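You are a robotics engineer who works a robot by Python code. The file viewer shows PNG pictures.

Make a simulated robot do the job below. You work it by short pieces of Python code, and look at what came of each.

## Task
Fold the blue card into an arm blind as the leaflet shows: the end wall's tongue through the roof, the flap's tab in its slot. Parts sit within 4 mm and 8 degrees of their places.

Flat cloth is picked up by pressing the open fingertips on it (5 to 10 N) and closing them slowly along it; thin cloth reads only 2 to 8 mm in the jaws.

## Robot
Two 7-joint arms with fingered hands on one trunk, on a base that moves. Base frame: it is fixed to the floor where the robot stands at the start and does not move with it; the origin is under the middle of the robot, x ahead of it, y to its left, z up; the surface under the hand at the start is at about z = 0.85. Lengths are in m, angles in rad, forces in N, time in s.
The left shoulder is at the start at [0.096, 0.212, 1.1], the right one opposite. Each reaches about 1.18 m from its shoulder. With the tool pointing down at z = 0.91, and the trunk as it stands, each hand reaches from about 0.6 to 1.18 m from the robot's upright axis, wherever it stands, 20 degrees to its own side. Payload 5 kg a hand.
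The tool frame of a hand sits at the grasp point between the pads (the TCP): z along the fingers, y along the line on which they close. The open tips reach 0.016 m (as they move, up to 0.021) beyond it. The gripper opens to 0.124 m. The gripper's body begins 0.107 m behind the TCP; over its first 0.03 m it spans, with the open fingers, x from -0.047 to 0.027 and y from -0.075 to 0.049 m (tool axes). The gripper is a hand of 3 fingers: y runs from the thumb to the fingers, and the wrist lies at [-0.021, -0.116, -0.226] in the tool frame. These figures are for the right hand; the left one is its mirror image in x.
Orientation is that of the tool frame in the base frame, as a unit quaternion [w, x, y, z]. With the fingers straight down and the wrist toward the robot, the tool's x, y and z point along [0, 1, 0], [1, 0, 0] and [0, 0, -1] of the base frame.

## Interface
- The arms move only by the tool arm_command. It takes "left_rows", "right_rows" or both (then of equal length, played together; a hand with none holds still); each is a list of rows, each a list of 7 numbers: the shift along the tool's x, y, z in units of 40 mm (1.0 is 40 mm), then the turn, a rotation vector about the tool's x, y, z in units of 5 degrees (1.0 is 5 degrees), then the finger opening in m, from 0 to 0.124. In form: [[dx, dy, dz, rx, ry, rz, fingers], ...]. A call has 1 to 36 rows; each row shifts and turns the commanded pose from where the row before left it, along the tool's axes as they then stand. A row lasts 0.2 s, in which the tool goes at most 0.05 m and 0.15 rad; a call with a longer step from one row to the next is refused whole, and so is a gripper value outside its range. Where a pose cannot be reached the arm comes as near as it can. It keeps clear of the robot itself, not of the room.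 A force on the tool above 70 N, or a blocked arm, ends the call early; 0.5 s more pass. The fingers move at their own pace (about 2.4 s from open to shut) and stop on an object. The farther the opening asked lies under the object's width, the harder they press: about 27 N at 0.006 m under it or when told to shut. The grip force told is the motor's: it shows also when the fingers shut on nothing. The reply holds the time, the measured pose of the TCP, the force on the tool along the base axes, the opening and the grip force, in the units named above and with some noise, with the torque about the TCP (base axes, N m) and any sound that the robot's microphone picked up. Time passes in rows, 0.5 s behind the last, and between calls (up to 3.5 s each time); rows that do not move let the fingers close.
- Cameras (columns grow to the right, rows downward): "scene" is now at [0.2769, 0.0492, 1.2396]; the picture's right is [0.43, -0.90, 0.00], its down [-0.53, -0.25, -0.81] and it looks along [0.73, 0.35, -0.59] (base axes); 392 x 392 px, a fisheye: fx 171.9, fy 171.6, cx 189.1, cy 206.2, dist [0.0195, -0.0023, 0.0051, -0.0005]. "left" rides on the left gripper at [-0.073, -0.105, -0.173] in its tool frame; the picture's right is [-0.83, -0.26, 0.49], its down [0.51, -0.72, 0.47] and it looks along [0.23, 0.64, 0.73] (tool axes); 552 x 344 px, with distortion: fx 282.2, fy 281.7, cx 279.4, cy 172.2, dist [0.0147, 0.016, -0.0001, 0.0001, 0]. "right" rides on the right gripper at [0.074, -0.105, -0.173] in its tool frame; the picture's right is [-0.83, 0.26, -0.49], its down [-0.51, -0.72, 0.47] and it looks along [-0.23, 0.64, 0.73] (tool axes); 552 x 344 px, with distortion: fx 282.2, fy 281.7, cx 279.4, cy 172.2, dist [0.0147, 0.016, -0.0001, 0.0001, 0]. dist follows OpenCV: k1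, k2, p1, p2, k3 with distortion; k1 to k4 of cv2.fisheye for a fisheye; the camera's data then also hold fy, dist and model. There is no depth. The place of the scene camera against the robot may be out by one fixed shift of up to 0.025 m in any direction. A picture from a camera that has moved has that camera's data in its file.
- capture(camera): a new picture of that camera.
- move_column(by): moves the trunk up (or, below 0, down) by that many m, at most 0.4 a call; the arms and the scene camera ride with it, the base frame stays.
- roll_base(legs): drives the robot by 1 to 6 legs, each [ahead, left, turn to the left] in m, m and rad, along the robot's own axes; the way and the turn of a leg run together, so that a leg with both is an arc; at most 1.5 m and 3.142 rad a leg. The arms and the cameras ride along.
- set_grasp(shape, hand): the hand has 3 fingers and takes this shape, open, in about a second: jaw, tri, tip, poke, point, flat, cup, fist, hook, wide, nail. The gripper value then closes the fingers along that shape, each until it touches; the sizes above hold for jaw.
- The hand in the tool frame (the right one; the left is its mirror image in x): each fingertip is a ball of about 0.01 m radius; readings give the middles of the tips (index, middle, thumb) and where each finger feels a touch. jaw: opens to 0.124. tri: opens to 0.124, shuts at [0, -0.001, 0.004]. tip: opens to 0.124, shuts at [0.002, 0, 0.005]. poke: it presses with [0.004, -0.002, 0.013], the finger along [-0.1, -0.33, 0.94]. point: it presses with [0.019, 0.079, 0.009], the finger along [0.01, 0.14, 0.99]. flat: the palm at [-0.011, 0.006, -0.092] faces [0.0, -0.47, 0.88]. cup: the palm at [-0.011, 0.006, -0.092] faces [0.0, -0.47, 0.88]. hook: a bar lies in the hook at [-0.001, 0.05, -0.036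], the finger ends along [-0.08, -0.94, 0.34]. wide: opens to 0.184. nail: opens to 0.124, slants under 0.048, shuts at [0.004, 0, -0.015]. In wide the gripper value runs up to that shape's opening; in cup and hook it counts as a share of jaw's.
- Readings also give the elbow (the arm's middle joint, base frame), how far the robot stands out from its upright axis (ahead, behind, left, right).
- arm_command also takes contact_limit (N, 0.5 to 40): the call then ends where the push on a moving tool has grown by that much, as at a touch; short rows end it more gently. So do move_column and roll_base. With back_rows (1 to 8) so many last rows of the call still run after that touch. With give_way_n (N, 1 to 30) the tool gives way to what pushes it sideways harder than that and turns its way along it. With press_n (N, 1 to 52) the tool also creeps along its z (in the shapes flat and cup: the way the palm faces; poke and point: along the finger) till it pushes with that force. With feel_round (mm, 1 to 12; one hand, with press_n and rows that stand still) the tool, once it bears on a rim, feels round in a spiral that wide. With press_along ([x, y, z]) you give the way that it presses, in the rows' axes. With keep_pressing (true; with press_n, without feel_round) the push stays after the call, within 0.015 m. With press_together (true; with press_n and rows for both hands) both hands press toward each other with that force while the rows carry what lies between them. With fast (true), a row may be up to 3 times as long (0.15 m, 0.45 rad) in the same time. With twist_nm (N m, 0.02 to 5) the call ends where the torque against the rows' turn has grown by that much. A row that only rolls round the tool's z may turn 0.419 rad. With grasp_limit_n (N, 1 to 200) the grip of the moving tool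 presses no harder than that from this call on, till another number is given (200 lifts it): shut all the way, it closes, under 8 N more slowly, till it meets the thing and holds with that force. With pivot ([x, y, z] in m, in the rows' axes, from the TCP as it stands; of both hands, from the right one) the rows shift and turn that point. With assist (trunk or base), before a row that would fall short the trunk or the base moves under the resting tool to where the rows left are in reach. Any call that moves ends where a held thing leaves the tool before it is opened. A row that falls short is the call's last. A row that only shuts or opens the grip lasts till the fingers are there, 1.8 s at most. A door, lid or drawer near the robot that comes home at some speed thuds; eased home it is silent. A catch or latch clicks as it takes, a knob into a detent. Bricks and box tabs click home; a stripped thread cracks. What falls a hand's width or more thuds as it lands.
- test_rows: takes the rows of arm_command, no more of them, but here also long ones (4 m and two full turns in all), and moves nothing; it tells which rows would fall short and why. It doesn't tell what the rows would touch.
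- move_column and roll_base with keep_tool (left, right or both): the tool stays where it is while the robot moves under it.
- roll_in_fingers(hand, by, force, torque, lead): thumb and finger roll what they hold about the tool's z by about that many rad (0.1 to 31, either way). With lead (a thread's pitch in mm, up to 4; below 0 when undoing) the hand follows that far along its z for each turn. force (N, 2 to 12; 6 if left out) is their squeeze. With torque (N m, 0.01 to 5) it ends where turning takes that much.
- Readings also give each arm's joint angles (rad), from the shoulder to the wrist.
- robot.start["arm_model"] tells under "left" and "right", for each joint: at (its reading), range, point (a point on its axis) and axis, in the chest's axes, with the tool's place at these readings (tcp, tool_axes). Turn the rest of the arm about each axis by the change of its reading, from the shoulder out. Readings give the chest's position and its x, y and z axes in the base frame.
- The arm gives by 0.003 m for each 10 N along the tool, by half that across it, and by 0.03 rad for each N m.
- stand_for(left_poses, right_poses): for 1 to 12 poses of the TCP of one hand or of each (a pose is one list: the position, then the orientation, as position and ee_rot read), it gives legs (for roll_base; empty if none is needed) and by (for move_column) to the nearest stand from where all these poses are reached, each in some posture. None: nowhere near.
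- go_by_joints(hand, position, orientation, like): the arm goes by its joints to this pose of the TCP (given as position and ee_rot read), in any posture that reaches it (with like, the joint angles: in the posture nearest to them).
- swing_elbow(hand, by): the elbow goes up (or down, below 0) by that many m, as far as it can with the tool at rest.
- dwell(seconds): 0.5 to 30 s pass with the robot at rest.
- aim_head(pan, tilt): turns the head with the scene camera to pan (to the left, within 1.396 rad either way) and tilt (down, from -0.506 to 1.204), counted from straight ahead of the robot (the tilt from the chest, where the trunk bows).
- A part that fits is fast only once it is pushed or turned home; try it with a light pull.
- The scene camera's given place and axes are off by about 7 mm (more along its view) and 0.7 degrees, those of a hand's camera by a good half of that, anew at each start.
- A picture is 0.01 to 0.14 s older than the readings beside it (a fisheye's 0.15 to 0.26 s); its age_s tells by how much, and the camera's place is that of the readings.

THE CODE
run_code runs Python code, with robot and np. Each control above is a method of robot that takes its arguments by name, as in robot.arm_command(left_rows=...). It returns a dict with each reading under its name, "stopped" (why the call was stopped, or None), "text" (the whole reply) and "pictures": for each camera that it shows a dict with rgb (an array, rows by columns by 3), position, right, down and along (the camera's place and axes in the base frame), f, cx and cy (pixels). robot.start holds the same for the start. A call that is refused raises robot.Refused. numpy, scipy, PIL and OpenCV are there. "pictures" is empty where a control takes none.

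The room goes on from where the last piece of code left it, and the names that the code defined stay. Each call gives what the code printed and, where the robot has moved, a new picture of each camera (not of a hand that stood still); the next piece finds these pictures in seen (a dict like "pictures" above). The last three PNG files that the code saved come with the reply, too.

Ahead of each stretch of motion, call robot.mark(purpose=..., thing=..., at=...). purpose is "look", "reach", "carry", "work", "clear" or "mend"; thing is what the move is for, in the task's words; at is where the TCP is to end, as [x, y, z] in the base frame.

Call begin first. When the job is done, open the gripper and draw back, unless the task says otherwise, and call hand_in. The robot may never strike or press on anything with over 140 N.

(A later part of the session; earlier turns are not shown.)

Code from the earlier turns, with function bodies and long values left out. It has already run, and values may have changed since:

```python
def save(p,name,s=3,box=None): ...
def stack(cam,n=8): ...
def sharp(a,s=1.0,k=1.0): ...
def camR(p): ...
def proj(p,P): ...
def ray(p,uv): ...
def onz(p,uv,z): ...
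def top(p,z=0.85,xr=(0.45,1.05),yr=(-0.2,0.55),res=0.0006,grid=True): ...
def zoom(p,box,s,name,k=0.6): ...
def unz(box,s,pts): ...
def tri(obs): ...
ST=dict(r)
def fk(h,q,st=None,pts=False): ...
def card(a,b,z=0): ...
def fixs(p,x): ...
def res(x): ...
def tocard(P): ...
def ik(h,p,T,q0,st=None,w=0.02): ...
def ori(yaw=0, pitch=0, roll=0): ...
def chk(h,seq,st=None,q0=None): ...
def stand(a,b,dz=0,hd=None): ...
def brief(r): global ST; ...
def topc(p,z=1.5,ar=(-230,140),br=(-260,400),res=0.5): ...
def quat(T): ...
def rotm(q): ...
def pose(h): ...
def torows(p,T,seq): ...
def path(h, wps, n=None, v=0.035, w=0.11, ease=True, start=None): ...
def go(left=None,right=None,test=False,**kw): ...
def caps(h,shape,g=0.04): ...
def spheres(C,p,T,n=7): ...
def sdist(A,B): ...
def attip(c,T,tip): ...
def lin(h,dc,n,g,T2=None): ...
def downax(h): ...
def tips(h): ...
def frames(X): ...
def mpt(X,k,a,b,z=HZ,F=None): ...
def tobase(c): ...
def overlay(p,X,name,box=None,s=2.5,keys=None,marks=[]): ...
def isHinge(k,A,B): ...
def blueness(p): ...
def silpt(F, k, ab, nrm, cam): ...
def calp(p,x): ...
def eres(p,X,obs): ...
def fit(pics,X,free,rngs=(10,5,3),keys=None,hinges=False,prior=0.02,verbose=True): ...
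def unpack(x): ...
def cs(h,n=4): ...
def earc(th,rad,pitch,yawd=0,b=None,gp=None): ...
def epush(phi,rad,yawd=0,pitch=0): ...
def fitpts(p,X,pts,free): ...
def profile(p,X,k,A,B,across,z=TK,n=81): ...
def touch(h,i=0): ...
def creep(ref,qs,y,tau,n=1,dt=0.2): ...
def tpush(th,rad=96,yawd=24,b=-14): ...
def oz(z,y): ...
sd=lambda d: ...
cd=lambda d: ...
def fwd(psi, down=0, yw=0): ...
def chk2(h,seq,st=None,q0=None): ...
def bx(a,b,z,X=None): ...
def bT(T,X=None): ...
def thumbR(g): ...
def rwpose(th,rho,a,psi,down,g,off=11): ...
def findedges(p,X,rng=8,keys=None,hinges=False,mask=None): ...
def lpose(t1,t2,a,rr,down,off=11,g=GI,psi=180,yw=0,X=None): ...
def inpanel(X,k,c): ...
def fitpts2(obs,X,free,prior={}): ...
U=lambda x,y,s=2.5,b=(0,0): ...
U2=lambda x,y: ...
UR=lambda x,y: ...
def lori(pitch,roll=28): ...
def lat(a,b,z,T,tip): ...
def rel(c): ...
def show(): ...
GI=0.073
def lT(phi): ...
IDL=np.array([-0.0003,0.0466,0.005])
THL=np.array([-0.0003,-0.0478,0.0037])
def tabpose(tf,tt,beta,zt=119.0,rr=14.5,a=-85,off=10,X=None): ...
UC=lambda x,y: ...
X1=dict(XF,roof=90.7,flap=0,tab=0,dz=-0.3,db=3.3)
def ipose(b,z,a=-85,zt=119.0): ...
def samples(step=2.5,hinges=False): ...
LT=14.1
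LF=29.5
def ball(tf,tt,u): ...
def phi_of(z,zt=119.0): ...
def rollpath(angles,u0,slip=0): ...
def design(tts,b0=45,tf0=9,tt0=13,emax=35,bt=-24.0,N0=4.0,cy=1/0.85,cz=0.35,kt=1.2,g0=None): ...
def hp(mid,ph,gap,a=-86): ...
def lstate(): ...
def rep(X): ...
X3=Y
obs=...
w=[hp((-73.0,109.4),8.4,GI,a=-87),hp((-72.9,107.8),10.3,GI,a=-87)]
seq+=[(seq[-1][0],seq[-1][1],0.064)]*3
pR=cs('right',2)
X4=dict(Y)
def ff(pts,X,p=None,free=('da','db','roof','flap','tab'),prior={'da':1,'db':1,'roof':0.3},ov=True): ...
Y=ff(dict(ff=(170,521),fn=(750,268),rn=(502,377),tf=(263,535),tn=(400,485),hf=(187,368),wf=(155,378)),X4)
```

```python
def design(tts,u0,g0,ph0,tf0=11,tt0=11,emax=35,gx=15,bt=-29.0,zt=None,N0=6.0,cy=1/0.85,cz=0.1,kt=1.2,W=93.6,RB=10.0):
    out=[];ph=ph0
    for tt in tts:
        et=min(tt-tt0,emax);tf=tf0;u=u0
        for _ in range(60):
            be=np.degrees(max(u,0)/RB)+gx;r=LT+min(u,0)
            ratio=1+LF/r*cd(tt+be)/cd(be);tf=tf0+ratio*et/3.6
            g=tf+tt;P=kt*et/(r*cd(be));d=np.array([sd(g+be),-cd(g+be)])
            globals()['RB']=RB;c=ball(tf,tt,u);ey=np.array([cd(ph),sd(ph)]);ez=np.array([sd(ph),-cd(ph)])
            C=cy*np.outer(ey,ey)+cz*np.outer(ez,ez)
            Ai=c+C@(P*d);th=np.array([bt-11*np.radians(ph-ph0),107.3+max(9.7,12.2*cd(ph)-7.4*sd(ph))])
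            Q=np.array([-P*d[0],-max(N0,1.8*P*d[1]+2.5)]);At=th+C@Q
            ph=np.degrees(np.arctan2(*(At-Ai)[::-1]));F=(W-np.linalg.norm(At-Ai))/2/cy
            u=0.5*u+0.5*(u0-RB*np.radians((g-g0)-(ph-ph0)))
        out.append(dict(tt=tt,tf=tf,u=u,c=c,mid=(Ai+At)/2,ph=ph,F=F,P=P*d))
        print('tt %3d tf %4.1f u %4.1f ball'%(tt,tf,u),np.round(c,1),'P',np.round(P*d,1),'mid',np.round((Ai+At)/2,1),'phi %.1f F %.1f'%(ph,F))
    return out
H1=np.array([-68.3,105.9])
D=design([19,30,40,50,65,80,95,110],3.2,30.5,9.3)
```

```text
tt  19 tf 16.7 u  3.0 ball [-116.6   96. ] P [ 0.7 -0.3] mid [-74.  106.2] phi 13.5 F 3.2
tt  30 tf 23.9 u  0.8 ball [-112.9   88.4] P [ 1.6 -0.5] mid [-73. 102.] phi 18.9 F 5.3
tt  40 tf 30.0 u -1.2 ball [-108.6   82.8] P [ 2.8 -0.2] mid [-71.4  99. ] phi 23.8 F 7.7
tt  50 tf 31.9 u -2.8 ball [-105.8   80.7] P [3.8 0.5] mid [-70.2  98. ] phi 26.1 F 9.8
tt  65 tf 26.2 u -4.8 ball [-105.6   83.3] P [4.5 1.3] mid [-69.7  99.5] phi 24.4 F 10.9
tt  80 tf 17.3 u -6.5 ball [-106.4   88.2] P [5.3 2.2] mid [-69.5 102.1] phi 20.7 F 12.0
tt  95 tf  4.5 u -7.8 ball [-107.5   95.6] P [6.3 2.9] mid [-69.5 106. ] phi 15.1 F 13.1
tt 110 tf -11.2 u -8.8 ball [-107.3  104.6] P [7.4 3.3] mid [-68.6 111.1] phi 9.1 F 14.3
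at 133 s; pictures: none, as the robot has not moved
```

```python
GS=0.064
w=[hp((-72.6,101.5),19.8,GS,a=-87.5)]
robot.mark(purpose='work',thing="flap's tab",at=list(map(float,hp((-70,99.2),24.3,GS,a=-87.5)[0])))
r=go(left=path('left',w,n=5),grasp_limit_n=6)
lstate()
p1=cs('right',1)
if touch('left')[0] is not None and ST['left_gripper_force']<7.5:
    r=go(left=path('left',[hp((-70,99.2),24.3,GS,a=-87.5)],n=4),grasp_limit_n=10)
    lstate()
pR=cs('right',2);zoom(p1,(250,250,420,344),7,'R1.png');zoom(pR,(250,250,420,344),7,'R.png')
```

```text
t 134.7 stopped: None
  left card [-149.9  -71.3  105.4] F [-1.7 -0.6  9. ] gap 0.0708 grip 4.6 q [ 2.61  0.31 -1.96  1.53  1.81 -0.85 -0.71]
  right card [-198.9  -64.6   47.6] F [ 2.   0.7 -5. ] gap 0.0027 grip 27.3 q [ 1.77  1.02 -1.44  2.15 -0.3  -0.43  0.07]
  | left_fingertips: [[0.0005, 0.0386, 0.0035], [0.0133, -0.003, -0.0684], [0.0019, -0.0453, 0.002]]
  | left_touch: [[-0.0031, 0.0334, 0.0092], -, [-0.0036, -0.0499, 0.0149]]
  | right_fingertips: [[0.0068, 0.007, 0.0031], [-0.0154, 0.0091, 0.0042], [0.0008, -0.0078, 0.0021]]
  | right_touch: [[0.0069, 0.0013, 0.0027], [-0.0165, 0.0014, 0.0035], [0.0011, -0.0009, 0.0031]]
  | left joints allow a turn about the tool's z of: [2.443, -3.316]
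t 134.7 mid [-86.3 -73.9 101.3] phi 18.8 gap 0.0708 grip 4.6 F [-1.7 -0.6  9. ] tips tool [[0.5, 38.6, 3.5], [1.9, -45.3, 2.0]]
L tips [array([ -86.6, -111.2,   89.4]), array([-108. ,  -94.8,  168.9]), array([-84.8, -32.8, 119. ])] touch [array([ -87. , -104.1,   84.8]), None, array([-83.6, -23.8, 107.4])]
t 135.8 stopped: None
  left card [-150.8  -65.2  101.5] F [-0.8 -3.   5.6] gap 0.0708 grip 5.1 q [ 2.64  0.28 -1.99  1.52  1.8  -0.88 -0.7 ]
  right card [-199.2  -64.3   47.7] F [ 1.4  2.5 -3.8] gap 0.0027 grip 27.0 q [ 1.77  1.02 -1.44  2.15 -0.3  -0.43  0.07]
  | left_fingertips: [[0.0002, 0.0404, 0.0039], [0.0133, -0.0041, -0.0646], [0.0024, -0.0429, 0.0023]]
  | left_touch: [[-0.0026, 0.0337, 0.0079], -, [-0.0021, -0.0476, 0.0144]]
  | right_fingertips: [[0.0073, 0.0075, 0.0032], [-0.0154, 0.0091, 0.0042], [-0.0001, -0.008, 0.0016]]
  | right_touch: [[0.0073, 0.0008, 0.003], [-0.0161, 0.0007, 0.0019], [-0.0004, -0.0007, 0.0023]]
  | left joints allow a turn about the tool's z of: [2.443, -3.316]
t 135.8 mid [-87.7 -67.6  97.6] phi 23.0 gap 0.0708 grip 5.1 F [-0.8 -3.   5.6] tips tool [[0.2, 40.4, 4.0], [2.4, -42.9, 2.3]]
L tips [array([ -87.8, -105.4,   81.8]), array([-108. ,  -91.2,  160.8]), array([-85.9, -30.1, 117.4])] touch [array([-88.4, -97.3,  80.1]), None, array([-84.2, -20.7, 107.6])]
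at 136 s; pictures: scene, left, R1.png, R.png
```

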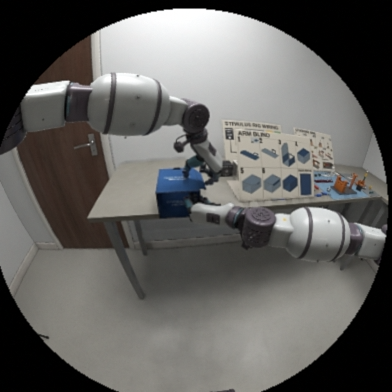

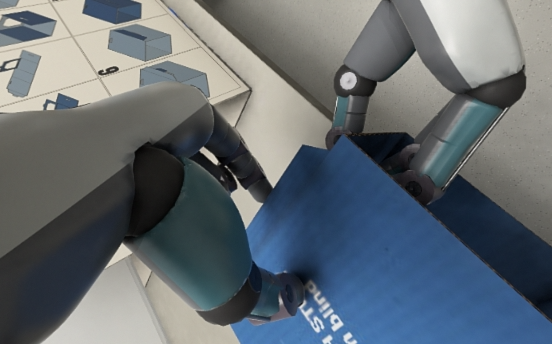

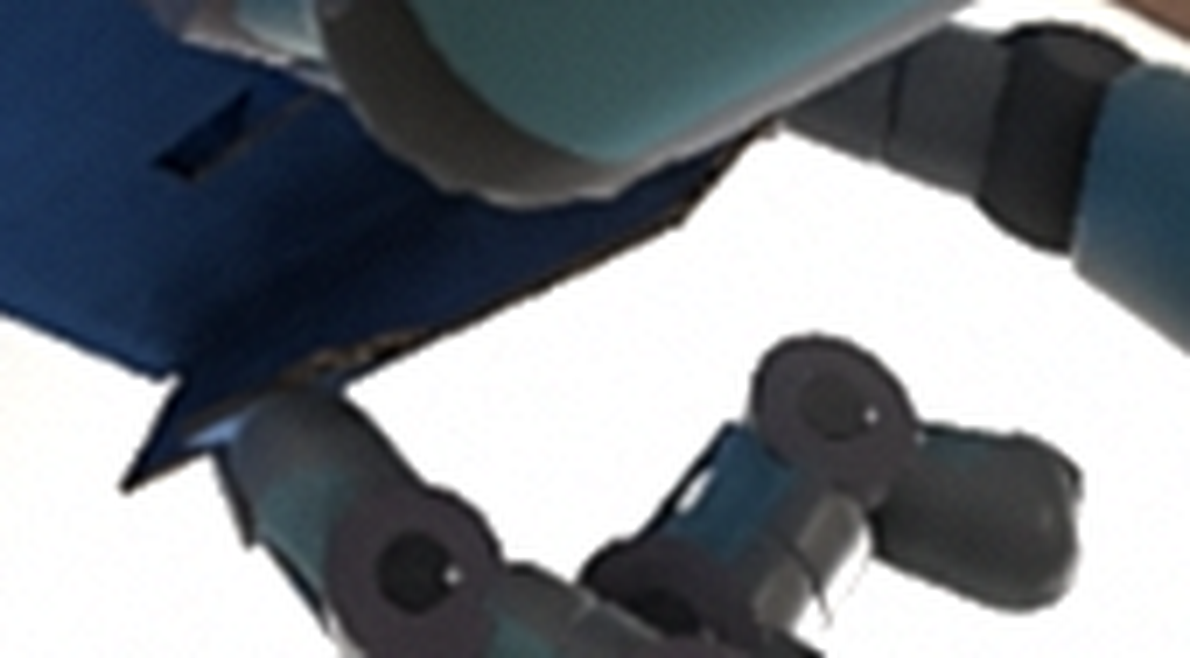

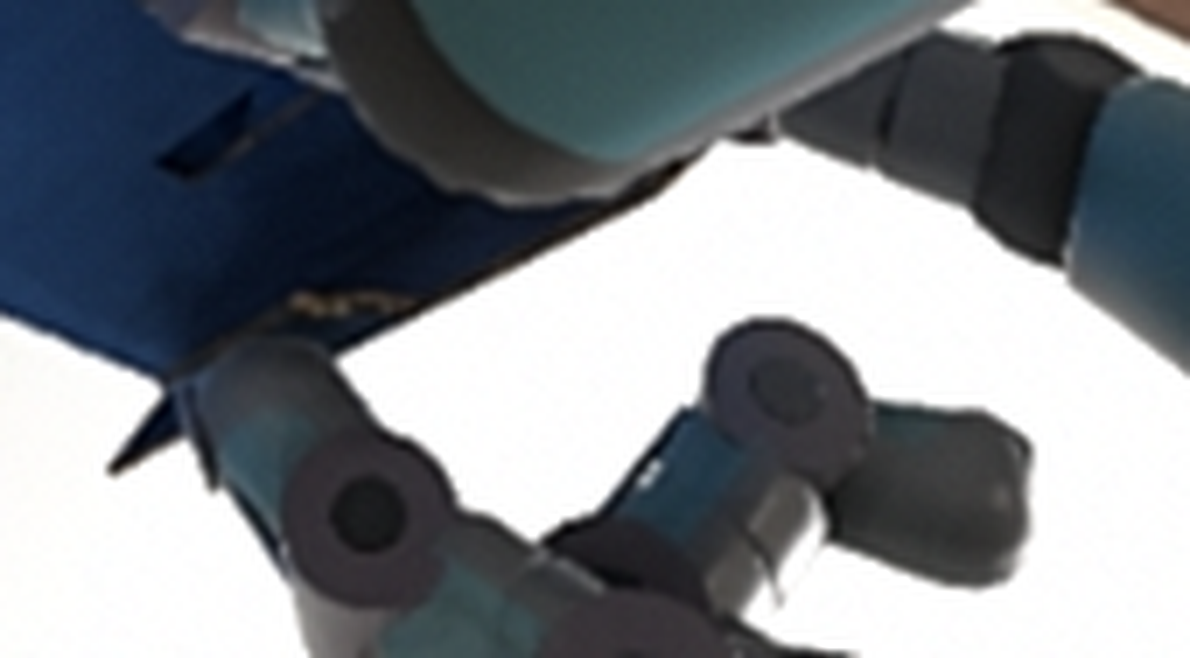

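```python
print(r['text'])
Y1=ff(dict(ff=(125,490),fn=(680,222),tf=(170,437),tn=(322,357),wf=(157,378)),dict(Y,flap=22,tab=40),p=p1,ov=False)
Y=ff(dict(ff=(110,472),fn=(655,192),tf=(168,382),tn=(295,298),sn=(392,297)),dict(Y,flap=28,tab=55))
zoom(pR,(255,275,325,325),16,'R.png')
```

```text
time_s: 135.8
left_position: [0.5846, -0.0171, 0.9515]
left_ee_rot: [-0.149, 0.928, -0.214, 0.266]
left_force: [-1.6, -2.7, 5.6]
left_wrist_torque: [0.12, -0.1, -0.04]
left_finger_gap: 0.0708
left_gripper_force: 5.1
left_shape: nail
left_fingertips: [[0.0002, 0.0404, 0.0039], [0.0133, -0.0041, -0.0646], [0.0024, -0.0429, 0.0023]]
left_touch: [[-0.0026, 0.0337, 0.0079], -, [-0.0021, -0.0476, 0.0144]]
left_joint angles: [2.635, 0.276, -1.991, 1.522, 1.799, -0.881, -0.702]
left_elbow: [0.3957, 0.4544, 1.2764]
right_position: [0.5381, -0.0035, 0.8977]
right_ee_rot: [0.67, 0.08, 0.734, -0.075]
right_force: [2.0, 2.0, -3.8]
right_wrist_torque: [0.06, 0.0, 0.01]
right_finger_gap: 0.0027
right_gripper_force: 27.0
right_shape: jaw
right_fingertips: [[0.0073, 0.0075, 0.0032], [-0.0154, 0.0091, 0.0042], [-0.0001, -0.008, 0.0016]]
right_touch: [[0.0073, 0.0008, 0.003], [-0.0161, 0.0007, 0.0019], [-0.0004, -0.0007, 0.0023]]
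right_joint angles: [1.772, 1.018, -1.443, 2.152, -0.297, -0.431, 0.07]
right_elbow: [-0.0152, -0.3808, 0.9827]
left joints allow a turn about the tool's z of: [2.443, -3.316]
trunk travel left (down, up): [-0.285, 0.278]
robot x, y, heading: [-0.1975, 0.2945, -0.27]
stands out: [0.862, 0.296, 0.399, 0.68]
chest position: [-0.1195, 0.2707, 1.1064]
chest axes: [[0.7823, -0.2169, -0.5839], [0.2673, 0.9636, 0.0001], [0.5627, -0.1562, 0.8118]]
head pan, tilt: [-0.099, 0.6]
{'da': -58.04, 'db': 7.89, 'roof': 91.02, 'flap': 27.12, 'tab': 35.95} [-0.1  0.7  0.  -0.6  1.2 -0.8 -0.9  0.8 -0.5 -0.2 -0.2 -0.3  0. ]
H1 [-88.4 -68.8 105.8]; H2 [-86.9 -95.   92.2]; tip [ -86.5 -101.2   79.6]; walltop [-88.6 -66.  103.9]; 
ball in tab: a -91.6 r 14.0 off 4.6 beta -2 dist 3.6
{'da': -57.81, 'db': 9.49, 'roof': 90.79, 'flap': 32.08, 'tab': 45.35} [ 1.   0.3  1.3 -0.4 -0.1 -0.7  0.7  0.7 -3.1  0.2 -0.1  0.5 -0.3]
H1 [-88.3 -67.2 106.4]; H2 [-86.8 -92.1  90.7]; tip [-86.6 -95.2  76.9]; walltop [-88.5 -64.4 103.9]; 
ball in tab: a -91.8 r 11.6 off 11.0 beta -14 dist 10.0
at 136 s; pictures: Ro.png, R.png
```

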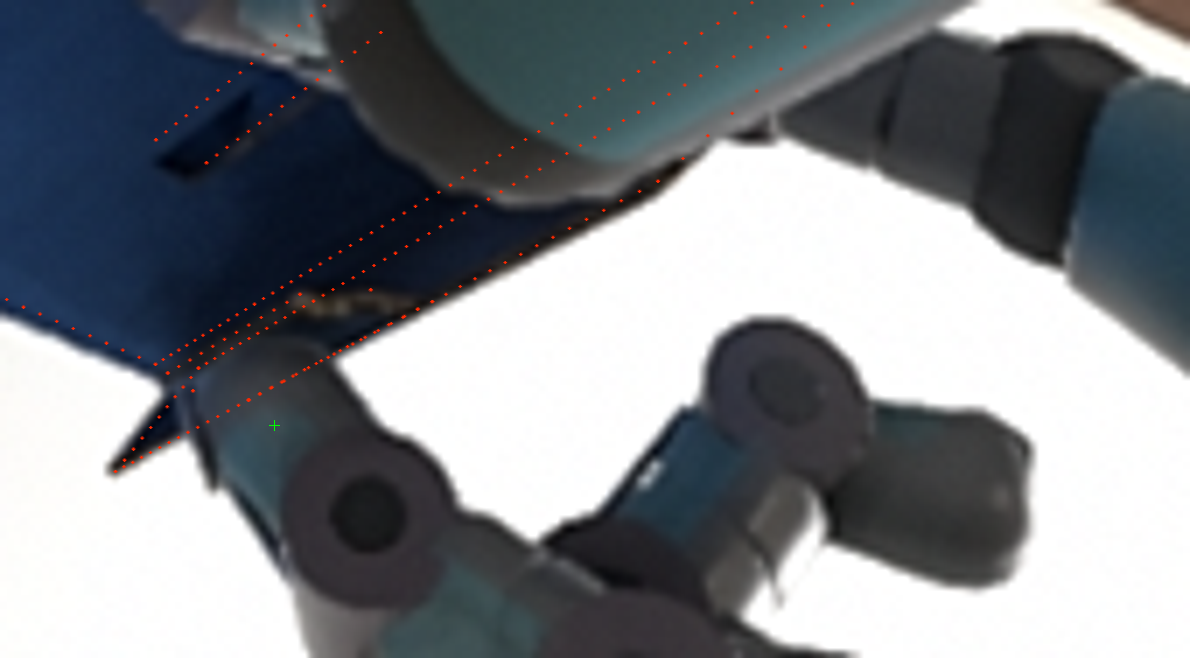

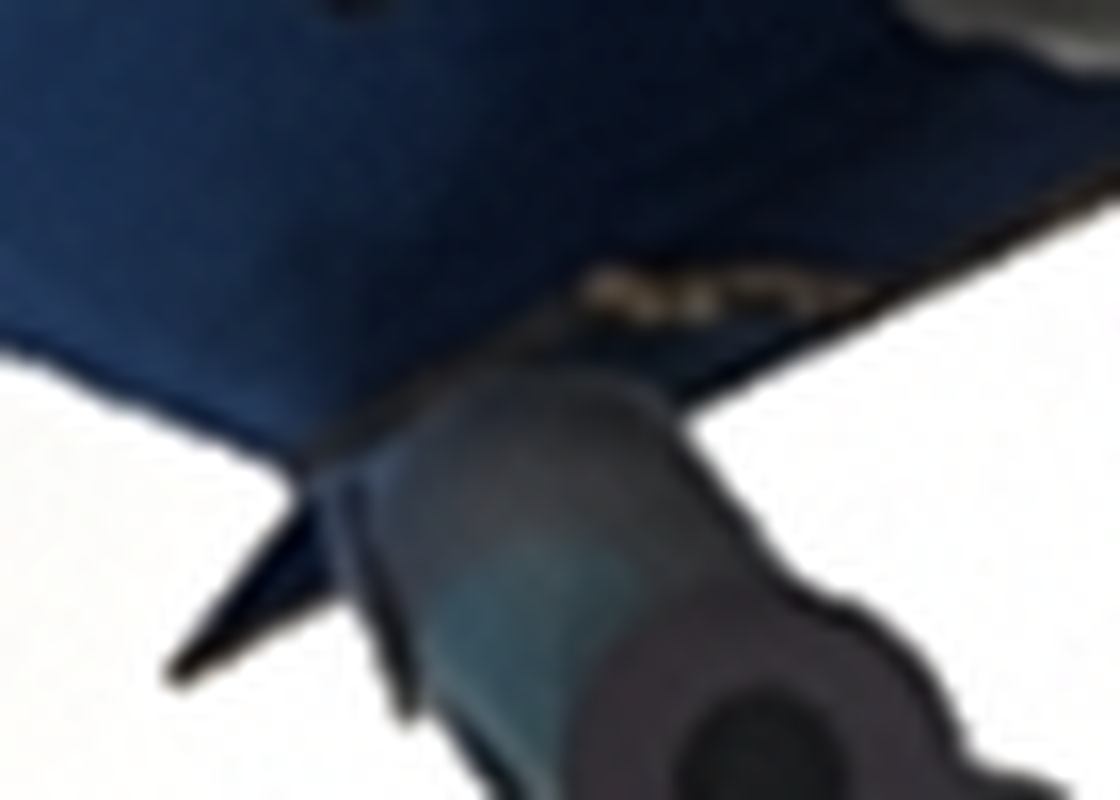

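```python
c=robot.capture(camera='right');print({k:v for k,v in c.items() if k!='pictures'})
pR=cs('right',4);zoom(pR,(250,250,420,344),7,'R.png')
```

```text
{'stopped': None, 'text': 'taken', 'taken': ''}
at 136 s; pictures: R.png
```

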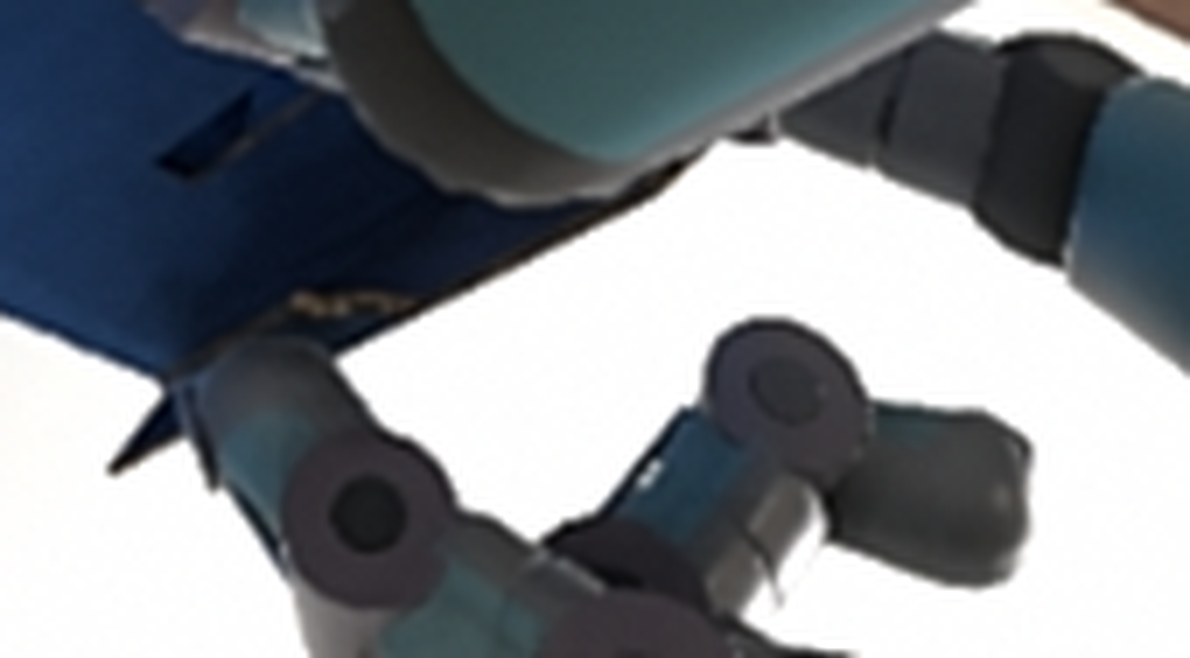

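```python
GS=0.060
w=[hp((-67.5,98.0),22.0,GS,a=-87.7)]
robot.mark(purpose='work',thing="flap's tab",at=list(map(float,w[-1][0])))
seq=path('left',w,n=3);seq+=[seq[-1]]*4
r=go(left=seq,grasp_limit_n=7)
lstate()
pR=cs('right',3);zoom(pR,(250,250,420,344),7,'R.png')
```

```text
t 137.2 stopped: None
  left card [-150.7  -66.1  102.4] F [-1.8 -3.8  8.7] gap 0.0709 grip 5.5 q [ 2.63  0.29 -1.98  1.52  1.8  -0.87 -0.7 ]
  right card [-199.   -64.4   47.6] F [ 1.2  2.6 -4.7] gap 0.0027 grip 27.2 q [ 1.77  1.02 -1.44  2.15 -0.3  -0.43  0.07]
  | left_mean force: [-2.4, -3.53, 8.91]
  | left_fingertips: [[0.0002, 0.0404, 0.0039], [0.0132, -0.0043, -0.0667], [0.003, -0.0416, 0.0027]]
  | left_touch: [[-0.003, 0.0344, 0.0088], -, [-0.0016, -0.0469, 0.0149]]
  | right_mean force: [1.83, 2.89, -4.94]
  | right_fingertips: [[0.0073, 0.0075, 0.0032], [-0.0154, 0.0091, 0.0042], [-0.0001, -0.008, 0.0016]]
  | right_touch: [[0.0066, 0.0017, 0.0038], [-0.0157, 0.0011, 0.0035], [-0.0003, -0.0011, 0.0033]]
  | left joints allow a turn about the tool's z of: [2.443, -3.316]
t 137.2 mid [-87.6 -68.6  98.5] phi 21.7 gap 0.0709 grip 5.5 F [-1.8 -3.8  8.7] tips tool [[0.1, 40.4, 3.9], [3.0, -41.6, 2.7]]
L tips [array([ -87.7, -106.8,   83.5]), array([-108.8,  -91.3,  163.9]), array([-85.1, -31.9, 116.9])] touch [array([-88.2, -99. ,  80.3]), None, array([-83.5, -22. , 106.9])]
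at 137 s; pictures: scene, R.png
```

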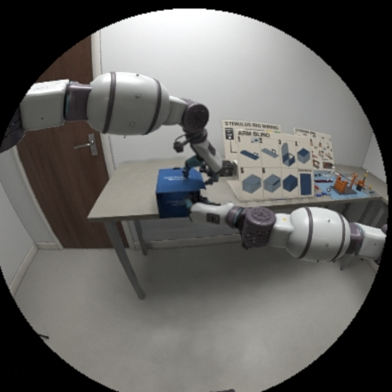

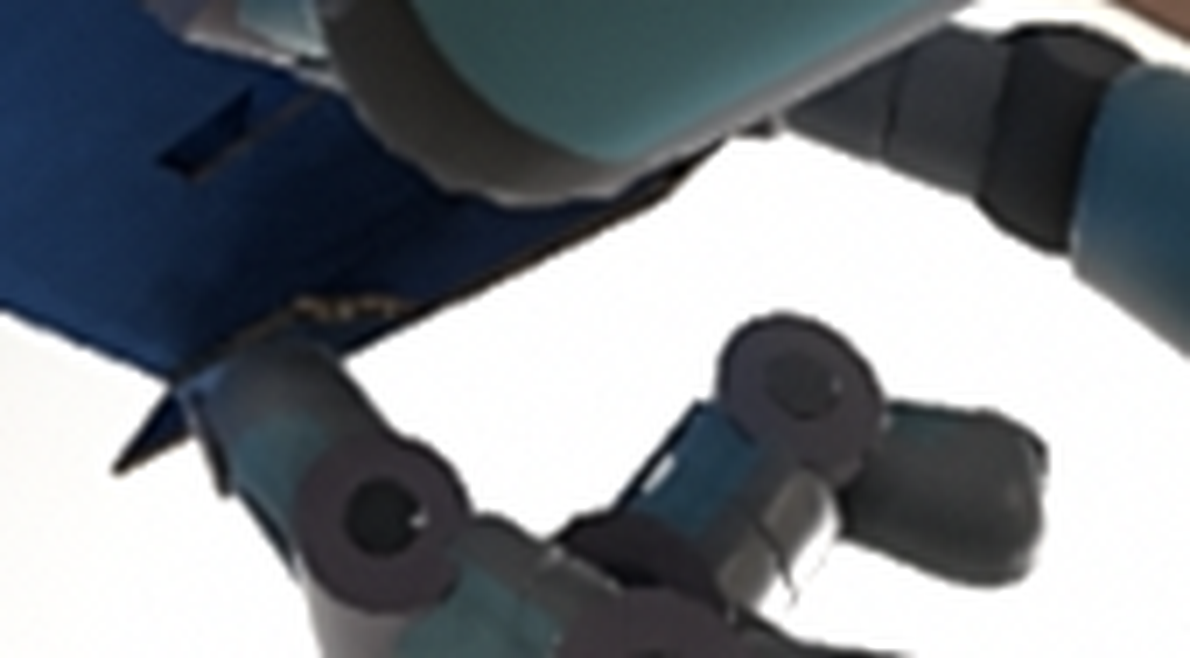

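```python
GS=0.050
w=[hp((-66.8,98.6),22.0,GS,a=-88.2)]
robot.mark(purpose='work',thing="flap's tab",at=list(map(float,w[-1][0])))
seq=path('left',w,n=3);seq+=[seq[-1]]*2
r=go(left=seq,grasp_limit_n=13)
lstate()
pR=cs('right',3);zoom(pR,(250,250,420,344),7,'R.png')
```

```text
t 138.4 stopped: None
  left card [-151.7  -65.6  102.4] F [ 0.5 -4.3  8.5] gap 0.0709 grip 5.5 q [ 2.63  0.3  -1.98  1.54  1.79 -0.86 -0.7 ]
  right card [-197.7  -63.4   46.5] F [ 1.   4.8 -4.2] gap 0.0027 grip 26.6 q [ 1.77  1.02 -1.44  2.15 -0.3  -0.43  0.07]
  | left_mean force: [-1.17, -4.23, 8.11]
  | left_fingertips: [[0.0002, 0.0404, 0.0039], [0.013, -0.0047, -0.0636], [0.0046, -0.041, 0.0026]]
  | left_touch: [[-0.0029, 0.0336, 0.0079], -, [-0.0008, -0.0471, 0.0154]]
  | right_mean force: [2.25, 3.66, -3.5]
  | right_fingertips: [[0.0073, 0.0075, 0.0032], [-0.0154, 0.0091, 0.0042], [-0.0001, -0.008, 0.0016]]
  | right_touch: [[0.0057, 0.0008, 0.0029], [-0.0164, 0.0008, 0.0028], [-0.0001, -0.0006, 0.0025]]
  | left joints allow a turn about the tool's z of: [2.443, -3.316]
t 138.4 mid [-88.6 -68.2  98.5] phi 21.2 gap 0.0709 grip 5.5 F [ 0.5 -4.3  8.5] tips tool [[0.2, 40.4, 3.9], [4.6, -41.0, 2.6]]
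L tips [array([ -88.7, -106.5,   83.9]), array([-109. ,  -88.8,  161.5]), array([-84.8, -32.2, 117.1])] touch [array([-89.4, -98.3,  81.8]), None, array([-83.5, -21.3, 106.5])]
at 138 s; pictures: scene, R.png
```

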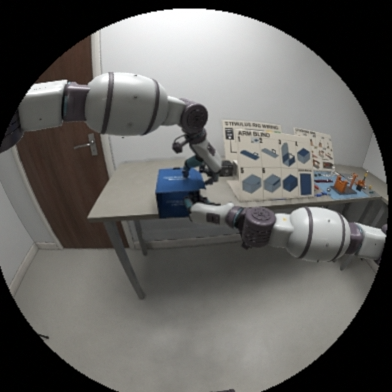

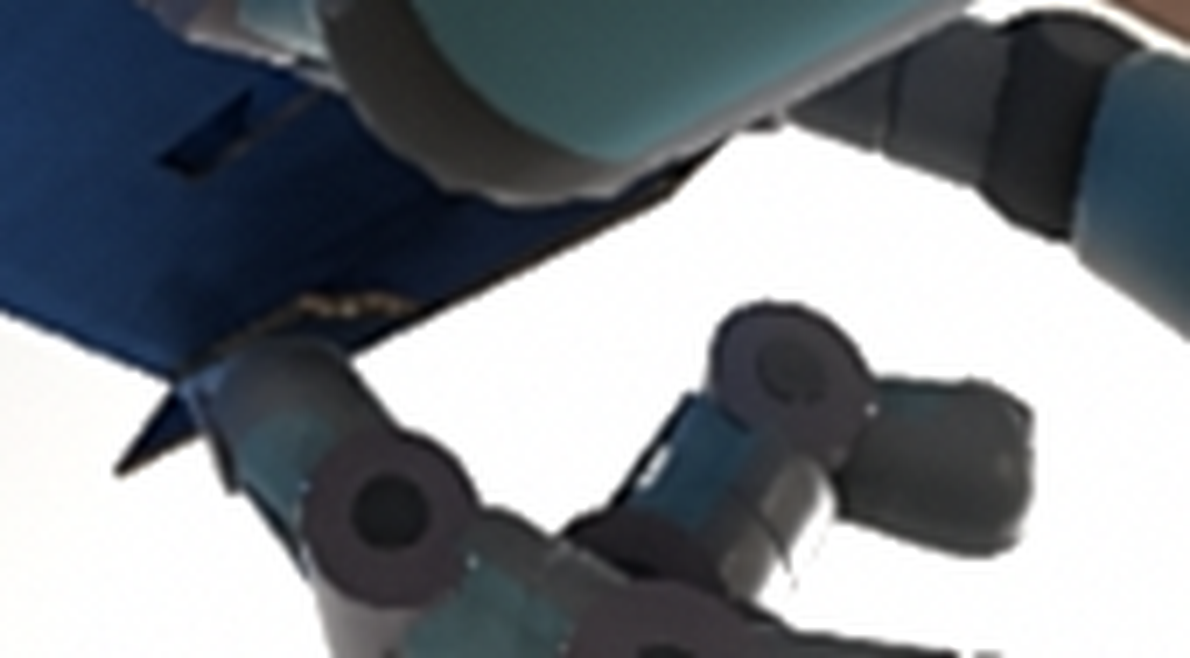

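```python
GI=0.076
w=[hp((-74.8,102.0),18.7,GI,a=-88.0)]
robot.mark(purpose='reach',thing="flap's tab",at=list(map(float,w[-1][0])))
seq=path('left',w,n=5)
r=go(left=seq,grasp_limit_n=6)
lstate()
pR=cs('right',3);zoom(pR,(250,250,420,344),7,'R.png')
```

```text
t 139.9 stopped: None
  left card [-151.   -68.4  103. ] F [ 2.1 -0.8  4.5] gap 0.0774 grip 0.1 q [ 2.61  0.32 -1.95  1.53  1.82 -0.84 -0.72]
  right card [-199.1  -64.5   48.3] F [-0.5  1.1 -1.8] gap 0.0026 grip 26.8 q [ 1.77  1.02 -1.44  2.15 -0.3  -0.43  0.07]
  | left_fingertips: [[-0.0002, 0.0476, 0.0048], [0.0125, -0.0056, -0.0564], [0.0006, -0.0508, 0.0043]]
  | left_touch: [-, -, [-0.0043, -0.0564, 0.015]]
  | right_fingertips: [[0.0066, 0.0078, 0.0037], [-0.0154, 0.0091, 0.0042], [-0.0001, -0.008, 0.0016]]
  | right_touch: [[0.0062, 0.0012, 0.0027], [-0.0164, 0.0004, 0.0031], [-0.0001, -0.001, 0.0032]]
  | left joints allow a turn about the tool's z of: [2.443, -3.316]
t 139.9 mid [-87.7 -71.1  98.9] phi 17.8 gap 0.0774 grip 0.1 F [ 2.1 -0.8  4.5] tips tool [[-0.2, 47.6, 4.8], [0.6, -50.8, 4.3]]
L tips [array([ -88.1, -116.8,   83.4]), array([-104.3,  -85. ,  157.3]), array([-86.2, -23.6, 115.1])] touch [None, None, array([-85.5, -14.6, 105.8])]
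at 140 s; pictures: scene, left, R.png
```

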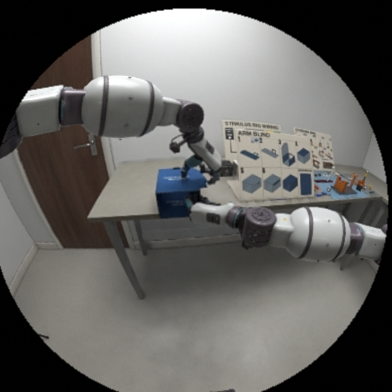

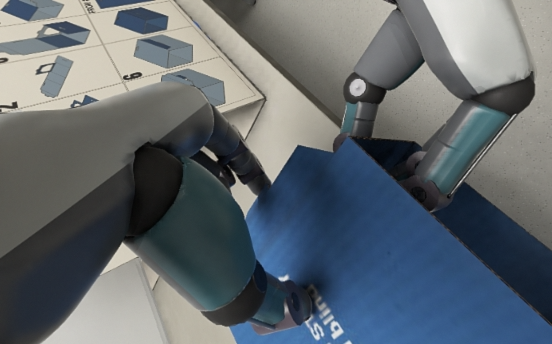

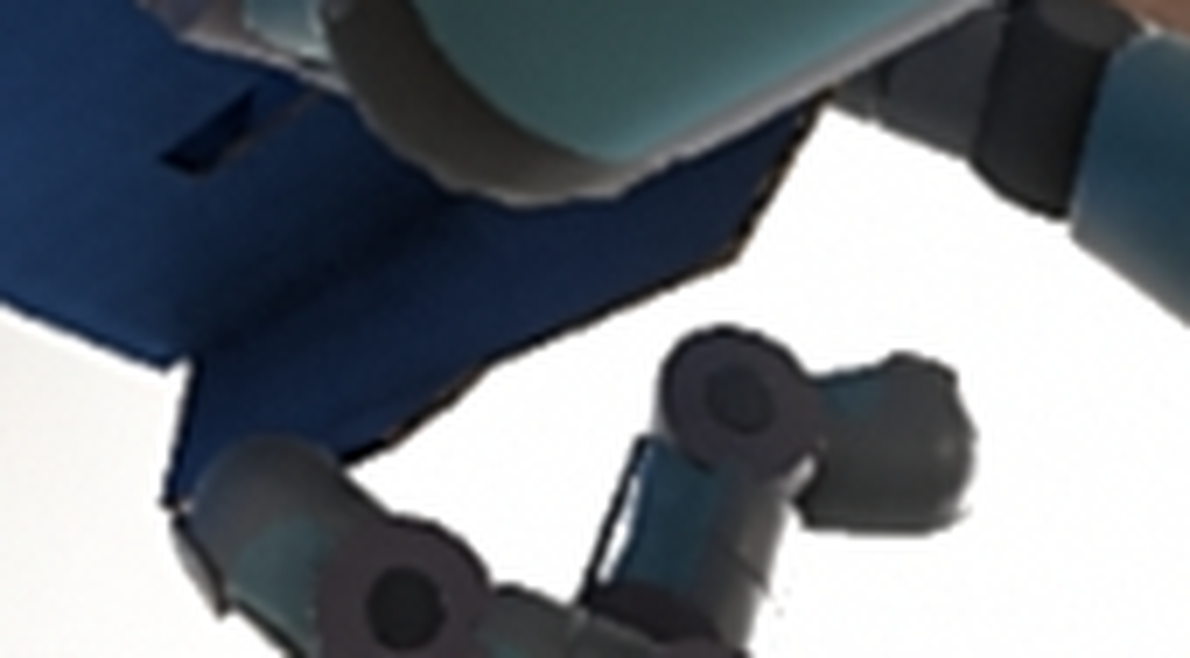

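```python
Y=ff(dict(ff=(163,507),fn=(737,260),rn=(492,365),tn=(392,447),hf=(192,358),wf=(165,372)),dict(Y,flap=13,tab=20,db=9.5),free=('da','db','yaw','roof','flap','tab'),prior={'da':1,'db':1,'roof':0.3,'yaw':0.5})
X5=dict(Y)
zoom(pR,(265,295,335,344),16,'R.png')
```

```text
{'da': -58.45, 'db': 9.98, 'yaw': -0.72, 'roof': 91.11, 'flap': 14.55, 'tab': 23.71} [ 0.1  1.1 -0.6 -0.5  0.7 -0.1 -0.5  0.3  0.7  0.1 -0.4 -0.8 -0.3  0.2
  0.5  0.4]
H1 [-88.5 -66.8 105.6]; H2 [-86.6 -95.2  98. ]; tip [ -85.9 -106.2   89.1]; walltop [-88.7 -63.9 103.9]; 
ball in tab: a -92.9 r 25.9 off 2.1 beta 85 dist 11.9
at 140 s; pictures: Ro.png, R.png
```

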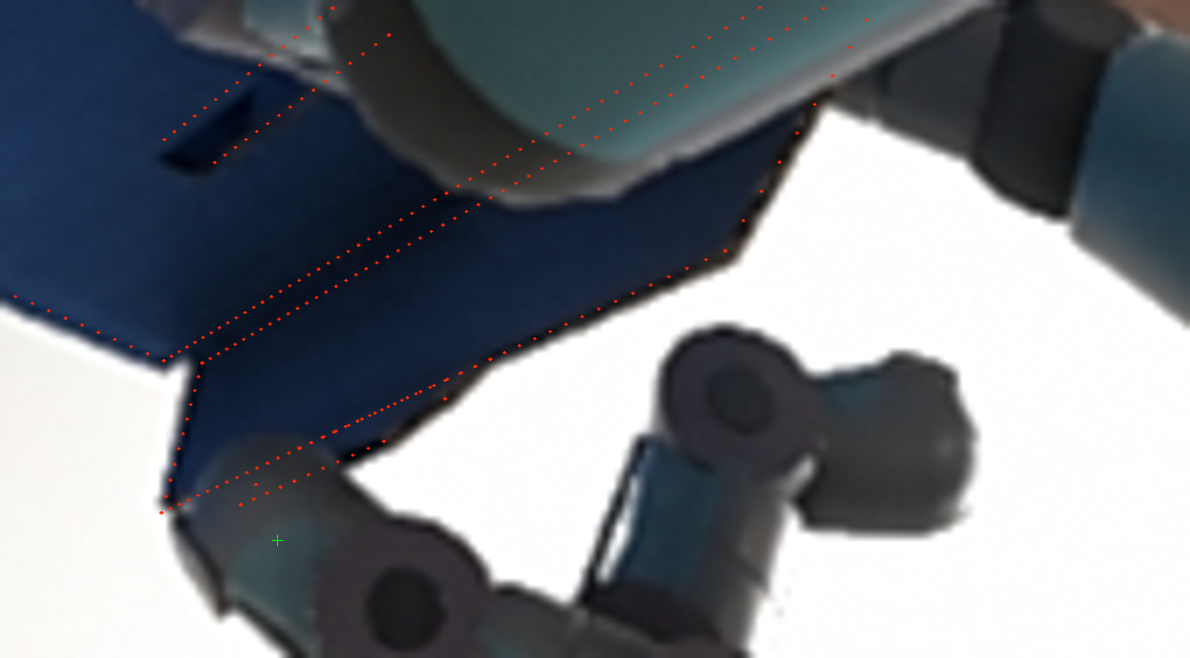

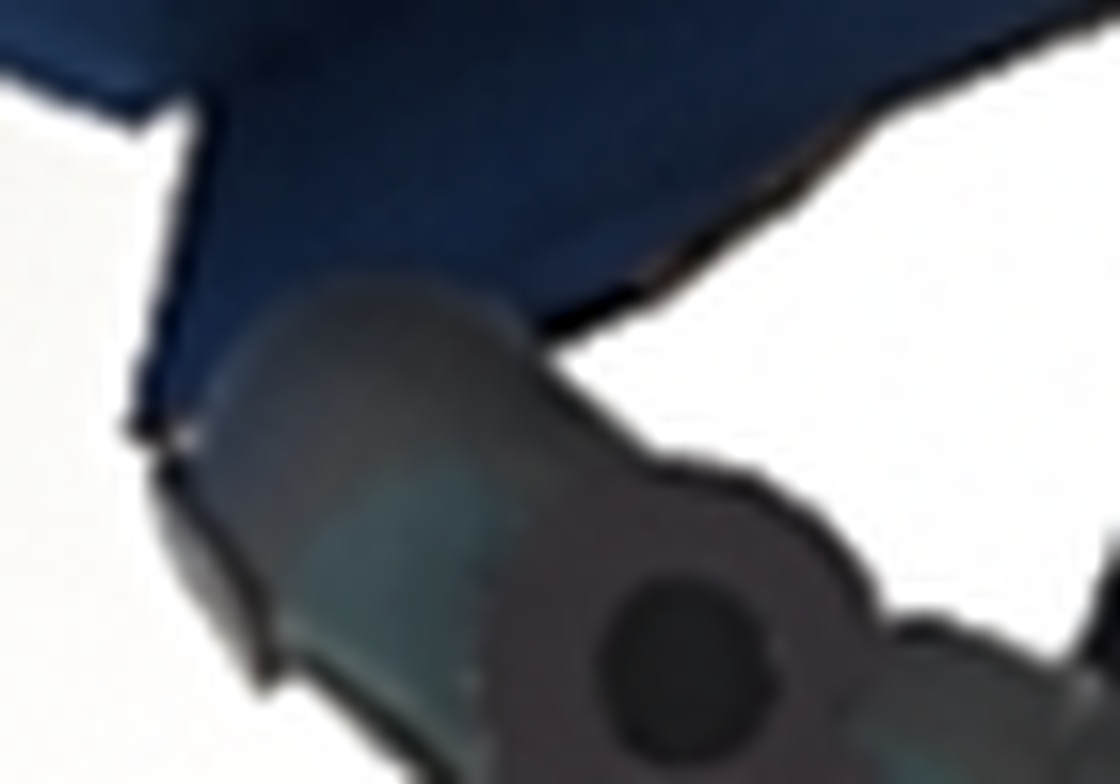

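```python
def solvep(b,z,zt,gap,I=None,Th=None,a=-88.0):
    # hand pose that puts the index tip (tool frame I) at (b,z) and the thumb tip (Th) at height zt
    ft=np.array(ST['left_fingertips']);I=ft[0] if I is None else np.array(I)/1000;Th=ft[2] if Th is None else np.array(Th)/1000
    from scipy.optimize import brentq
    f=lambda ph: (inpanel(X1,'floor',tocard(bx(a,b,z)+lT(ph)@(Th-I)))[2]-zt)
    ph=brentq(f,-10,60,xtol=0.02);T=lT(ph);p=bx(a,b,z)-T@I
    print('plan phi %.1f'%ph,'mid',rel(tocard(p+T@((IDL+THL)/2))),'thumb',rel(tocard(p+T@Th)))
    return (p,T,gap)
GS=0.066
w0=solvep(-115.8,85.5,114.8,GI)
w1=solvep(-108.7,80.0,116.0,GS,I=(0,42,3.9),Th=(1.5,-46,2.8))
w2=solvep(-102.0,79.8,116.0,GS,I=(0,42,3.9),Th=(1.5,-44,2.8))
robot.mark(purpose='work',thing="flap's tab",at=list(map(float,w2[0])))
seq=path('left',[w0],n=1);seq+=path('left',[w1],n=6,start=(w0[0],w0[1]))
r=go(left=seq,grasp_limit_n=6);lstate();p1=cs('right',1)
ok=touch('left')[0] is not None and rel(tips('left')[0])[1]<-103
if ok:
    r=go(left=path('left',[solvep(-102.5,79.8,116.3,GS)],n=4));lstate()
pR=cs('right',3);zoom(p1,(250,250,420,344),7,'R1.png');zoom(pR,(250,250,420,344),7,'R.png')
```

```text
plan phi 17.1 mid [-87.9 -69.8  99.8] thumb [-86.6 -21.9 114.8]
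plan phi 23.3 mid [-87.7 -69.3  96.2] thumb [-86.4 -28.4 116. ]
plan phi 24.0 mid [-87.7 -62.8  96.5] thumb [-86.4 -24.  116. ]
t 141.9 stopped: None
  left card [-151.3  -67.4  102.1] F [-0.6 -0.3  2.7] gap 0.0713 grip 5.7 q [ 2.62  0.28 -1.99  1.52  1.79 -0.88 -0.69]
  right card [-199.3  -64.9   48.3] F [ 0.8 -0.1 -0.6] gap 0.0022 grip 27.8 q [ 1.76  1.02 -1.44  2.15 -0.31 -0.43  0.08]
  | left_fingertips: [[-0.0003, 0.0404, 0.0038], [0.0131, -0.0035, -0.0715], [0.002, -0.0433, 0.0028]]
  | left_touch: [[0.0011, 0.0356, -0.0004], -, [-0.003, -0.0483, 0.0147]]
  | right_fingertips: [[0.0081, 0.0076, 0.0039], [-0.0154, 0.0091, 0.0042], [0.0006, -0.0083, 0.0019]]
  | right_touch: [[0.0083, 0.0017, 0.0038], [-0.0153, 0.0006, 0.004], [0.0006, 0.0005, 0.003]]
  | left joints allow a turn about the tool's z of: [2.443, -3.316]
t 141.9 mid [-88.1 -69.9  98.2] phi 22.5 gap 0.0713 grip 5.7 F [-0.6 -0.3  2.7] tips tool [[-0.3, 40.4, 3.8], [2.0, -43.3, 2.9]]
L tips [array([ -88.6, -107.8,   82.6]), array([-111.9,  -95.8,  166.7]), array([-86.5, -31.6, 117.2])] touch [array([ -89.3, -105.1,   88.5]), None, array([-85.3, -22. , 107.4])]
plan phi 24.8 mid [-87.4 -65.   96.4] thumb [-85.7 -27.2 116.3]
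t 143.0 stopped: None
  left card [-150.   -65.1   99.9] F [-1.6 -2.7  7.4] gap 0.0713 grip 5.9 q [ 2.62  0.27 -1.99  1.52  1.79 -0.9  -0.7 ]
  right card [-199.   -64.6   48.7] F [ 0.7  1.4 -1.8] gap 0.0022 grip 27.2 q [ 1.76  1.02 -1.44  2.15 -0.31 -0.43  0.08]
  | left_fingertips: [[-0.0003, 0.0404, 0.0038], [0.0129, -0.002, -0.0714], [0.0026, -0.0435, 0.0024]]
  | left_touch: [[0.0009, 0.0336, -0.0007], -, [-0.0021, -0.0474, 0.0143]]
  | right_fingertips: [[0.0088, 0.0085, 0.0041], [-0.0154, 0.0091, 0.0042], [0.0006, -0.0083, 0.0019]]
  | right_touch: [[0.0093, 0.0016, 0.0037], [-0.016, 0.0017, 0.0043], [0.0008, -0.0001, 0.0037]]
  | left joints allow a turn about the tool's z of: [2.443, -3.316]
t 143.0 mid [-87.  -67.4  96.1] phi 23.8 gap 0.0713 grip 5.9 F [-1.6 -2.7  7.4] tips tool [[-0.3, 40.4, 3.8], [2.6, -43.5, 2.4]]
L tips [array([ -87.6, -104.9,   79.6]), array([-110.3,  -96.2,  163.4]), array([-84.9, -29.7, 116.6])] touch [array([ -88.5, -100.6,   86.5]), None, array([-83.5, -20.8, 106.6])]
at 143 s; pictures: scene, left, R1.png, R.png
```

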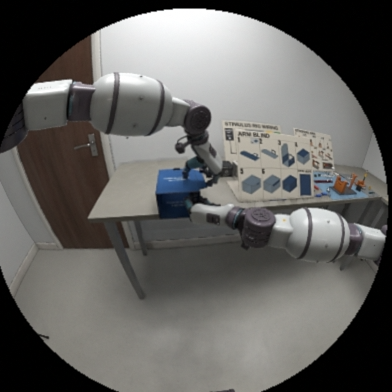

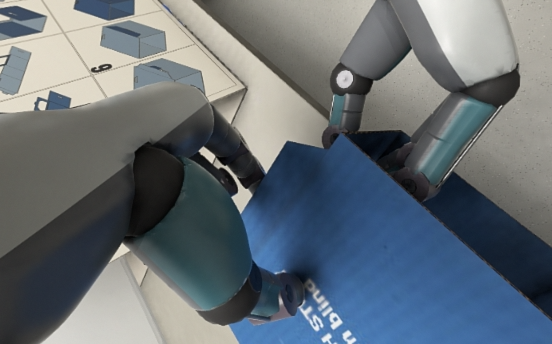

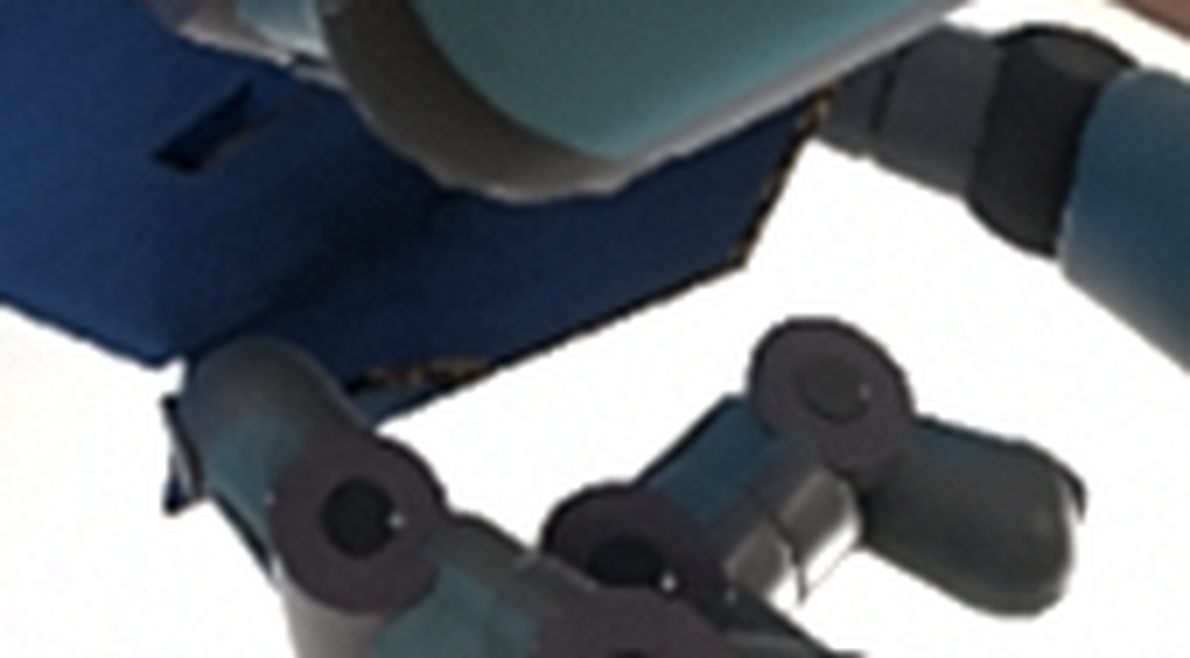

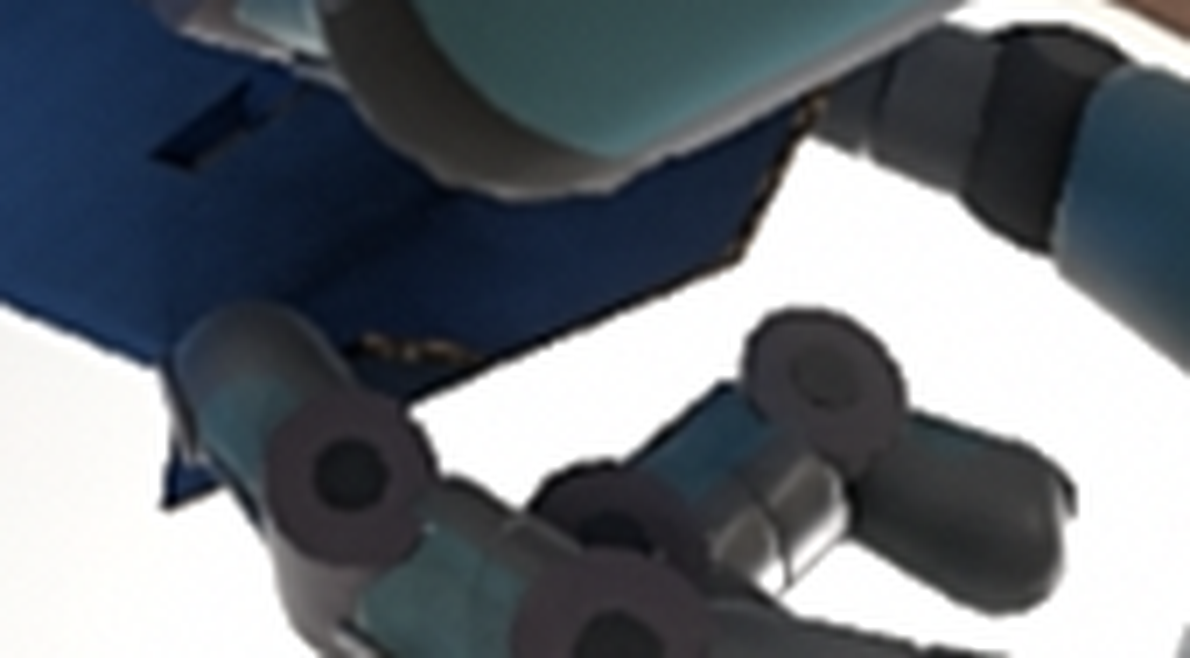

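```python
Y1=ff(dict(ff=(167,515),fn=(745,265),tn=(372,385),wf=(163,368),sn=(455,367)),dict(X5,flap=13,tab=50),p=p1,ov=False)
Y=ff(dict(ff=(165,510),fn=(740,260),tn=(368,342),sn=(445,352),rn=(492,358)),dict(X5,flap=13,tab=65),free=('da','db','yaw','roof','flap','tab'),prior={'da':1,'db':1,'roof':0.3,'yaw':0.5})
print(ST['right_wrist_torque'],ST['left_wrist_torque'])
```

```text
{'da': -58.79, 'db': 9.28, 'roof': 90.99, 'flap': 12.45, 'tab': 57.23} [ 0.8  0.2  0.6 -0.3  0.  -0.2 -0.1 -0.8 -1.6  0.8 -0.2 -0.3 -0.2]
H1 [-88.8 -67.5 105.9]; H2 [-86.9 -96.2  99.4]; tip [ -86.6 -101.    86.1]; walltop [-89.  -64.6 103.9]; 
ball in tab: a -91.3 r 21.5 off 1.4 beta 87 dist 7.4
{'da': -58.23, 'db': 10.22, 'yaw': -0.54, 'roof': 91.09, 'flap': 12.44, 'tab': 71.02} [ 0.5 -0.1  0.1 -0.4 -0.7  0.4 -1.5 -0.6  1.6  0.7  0.1  0.1 -0.   0.2]
H1 [-88.1 -66.5 105.7]; H2 [-86.1 -95.2  99.1]; tip [-86.  -96.7  85.1]; walltop [-88.3 -63.6 103.9]; 
ball in tab: a -92.2 r 20.4 off 7.5 beta 44 dist 9.1
[0.09, -0.05, 0.01] [0.37, -0.22, 0.06]
at 143 s; pictures: Ro.png
```

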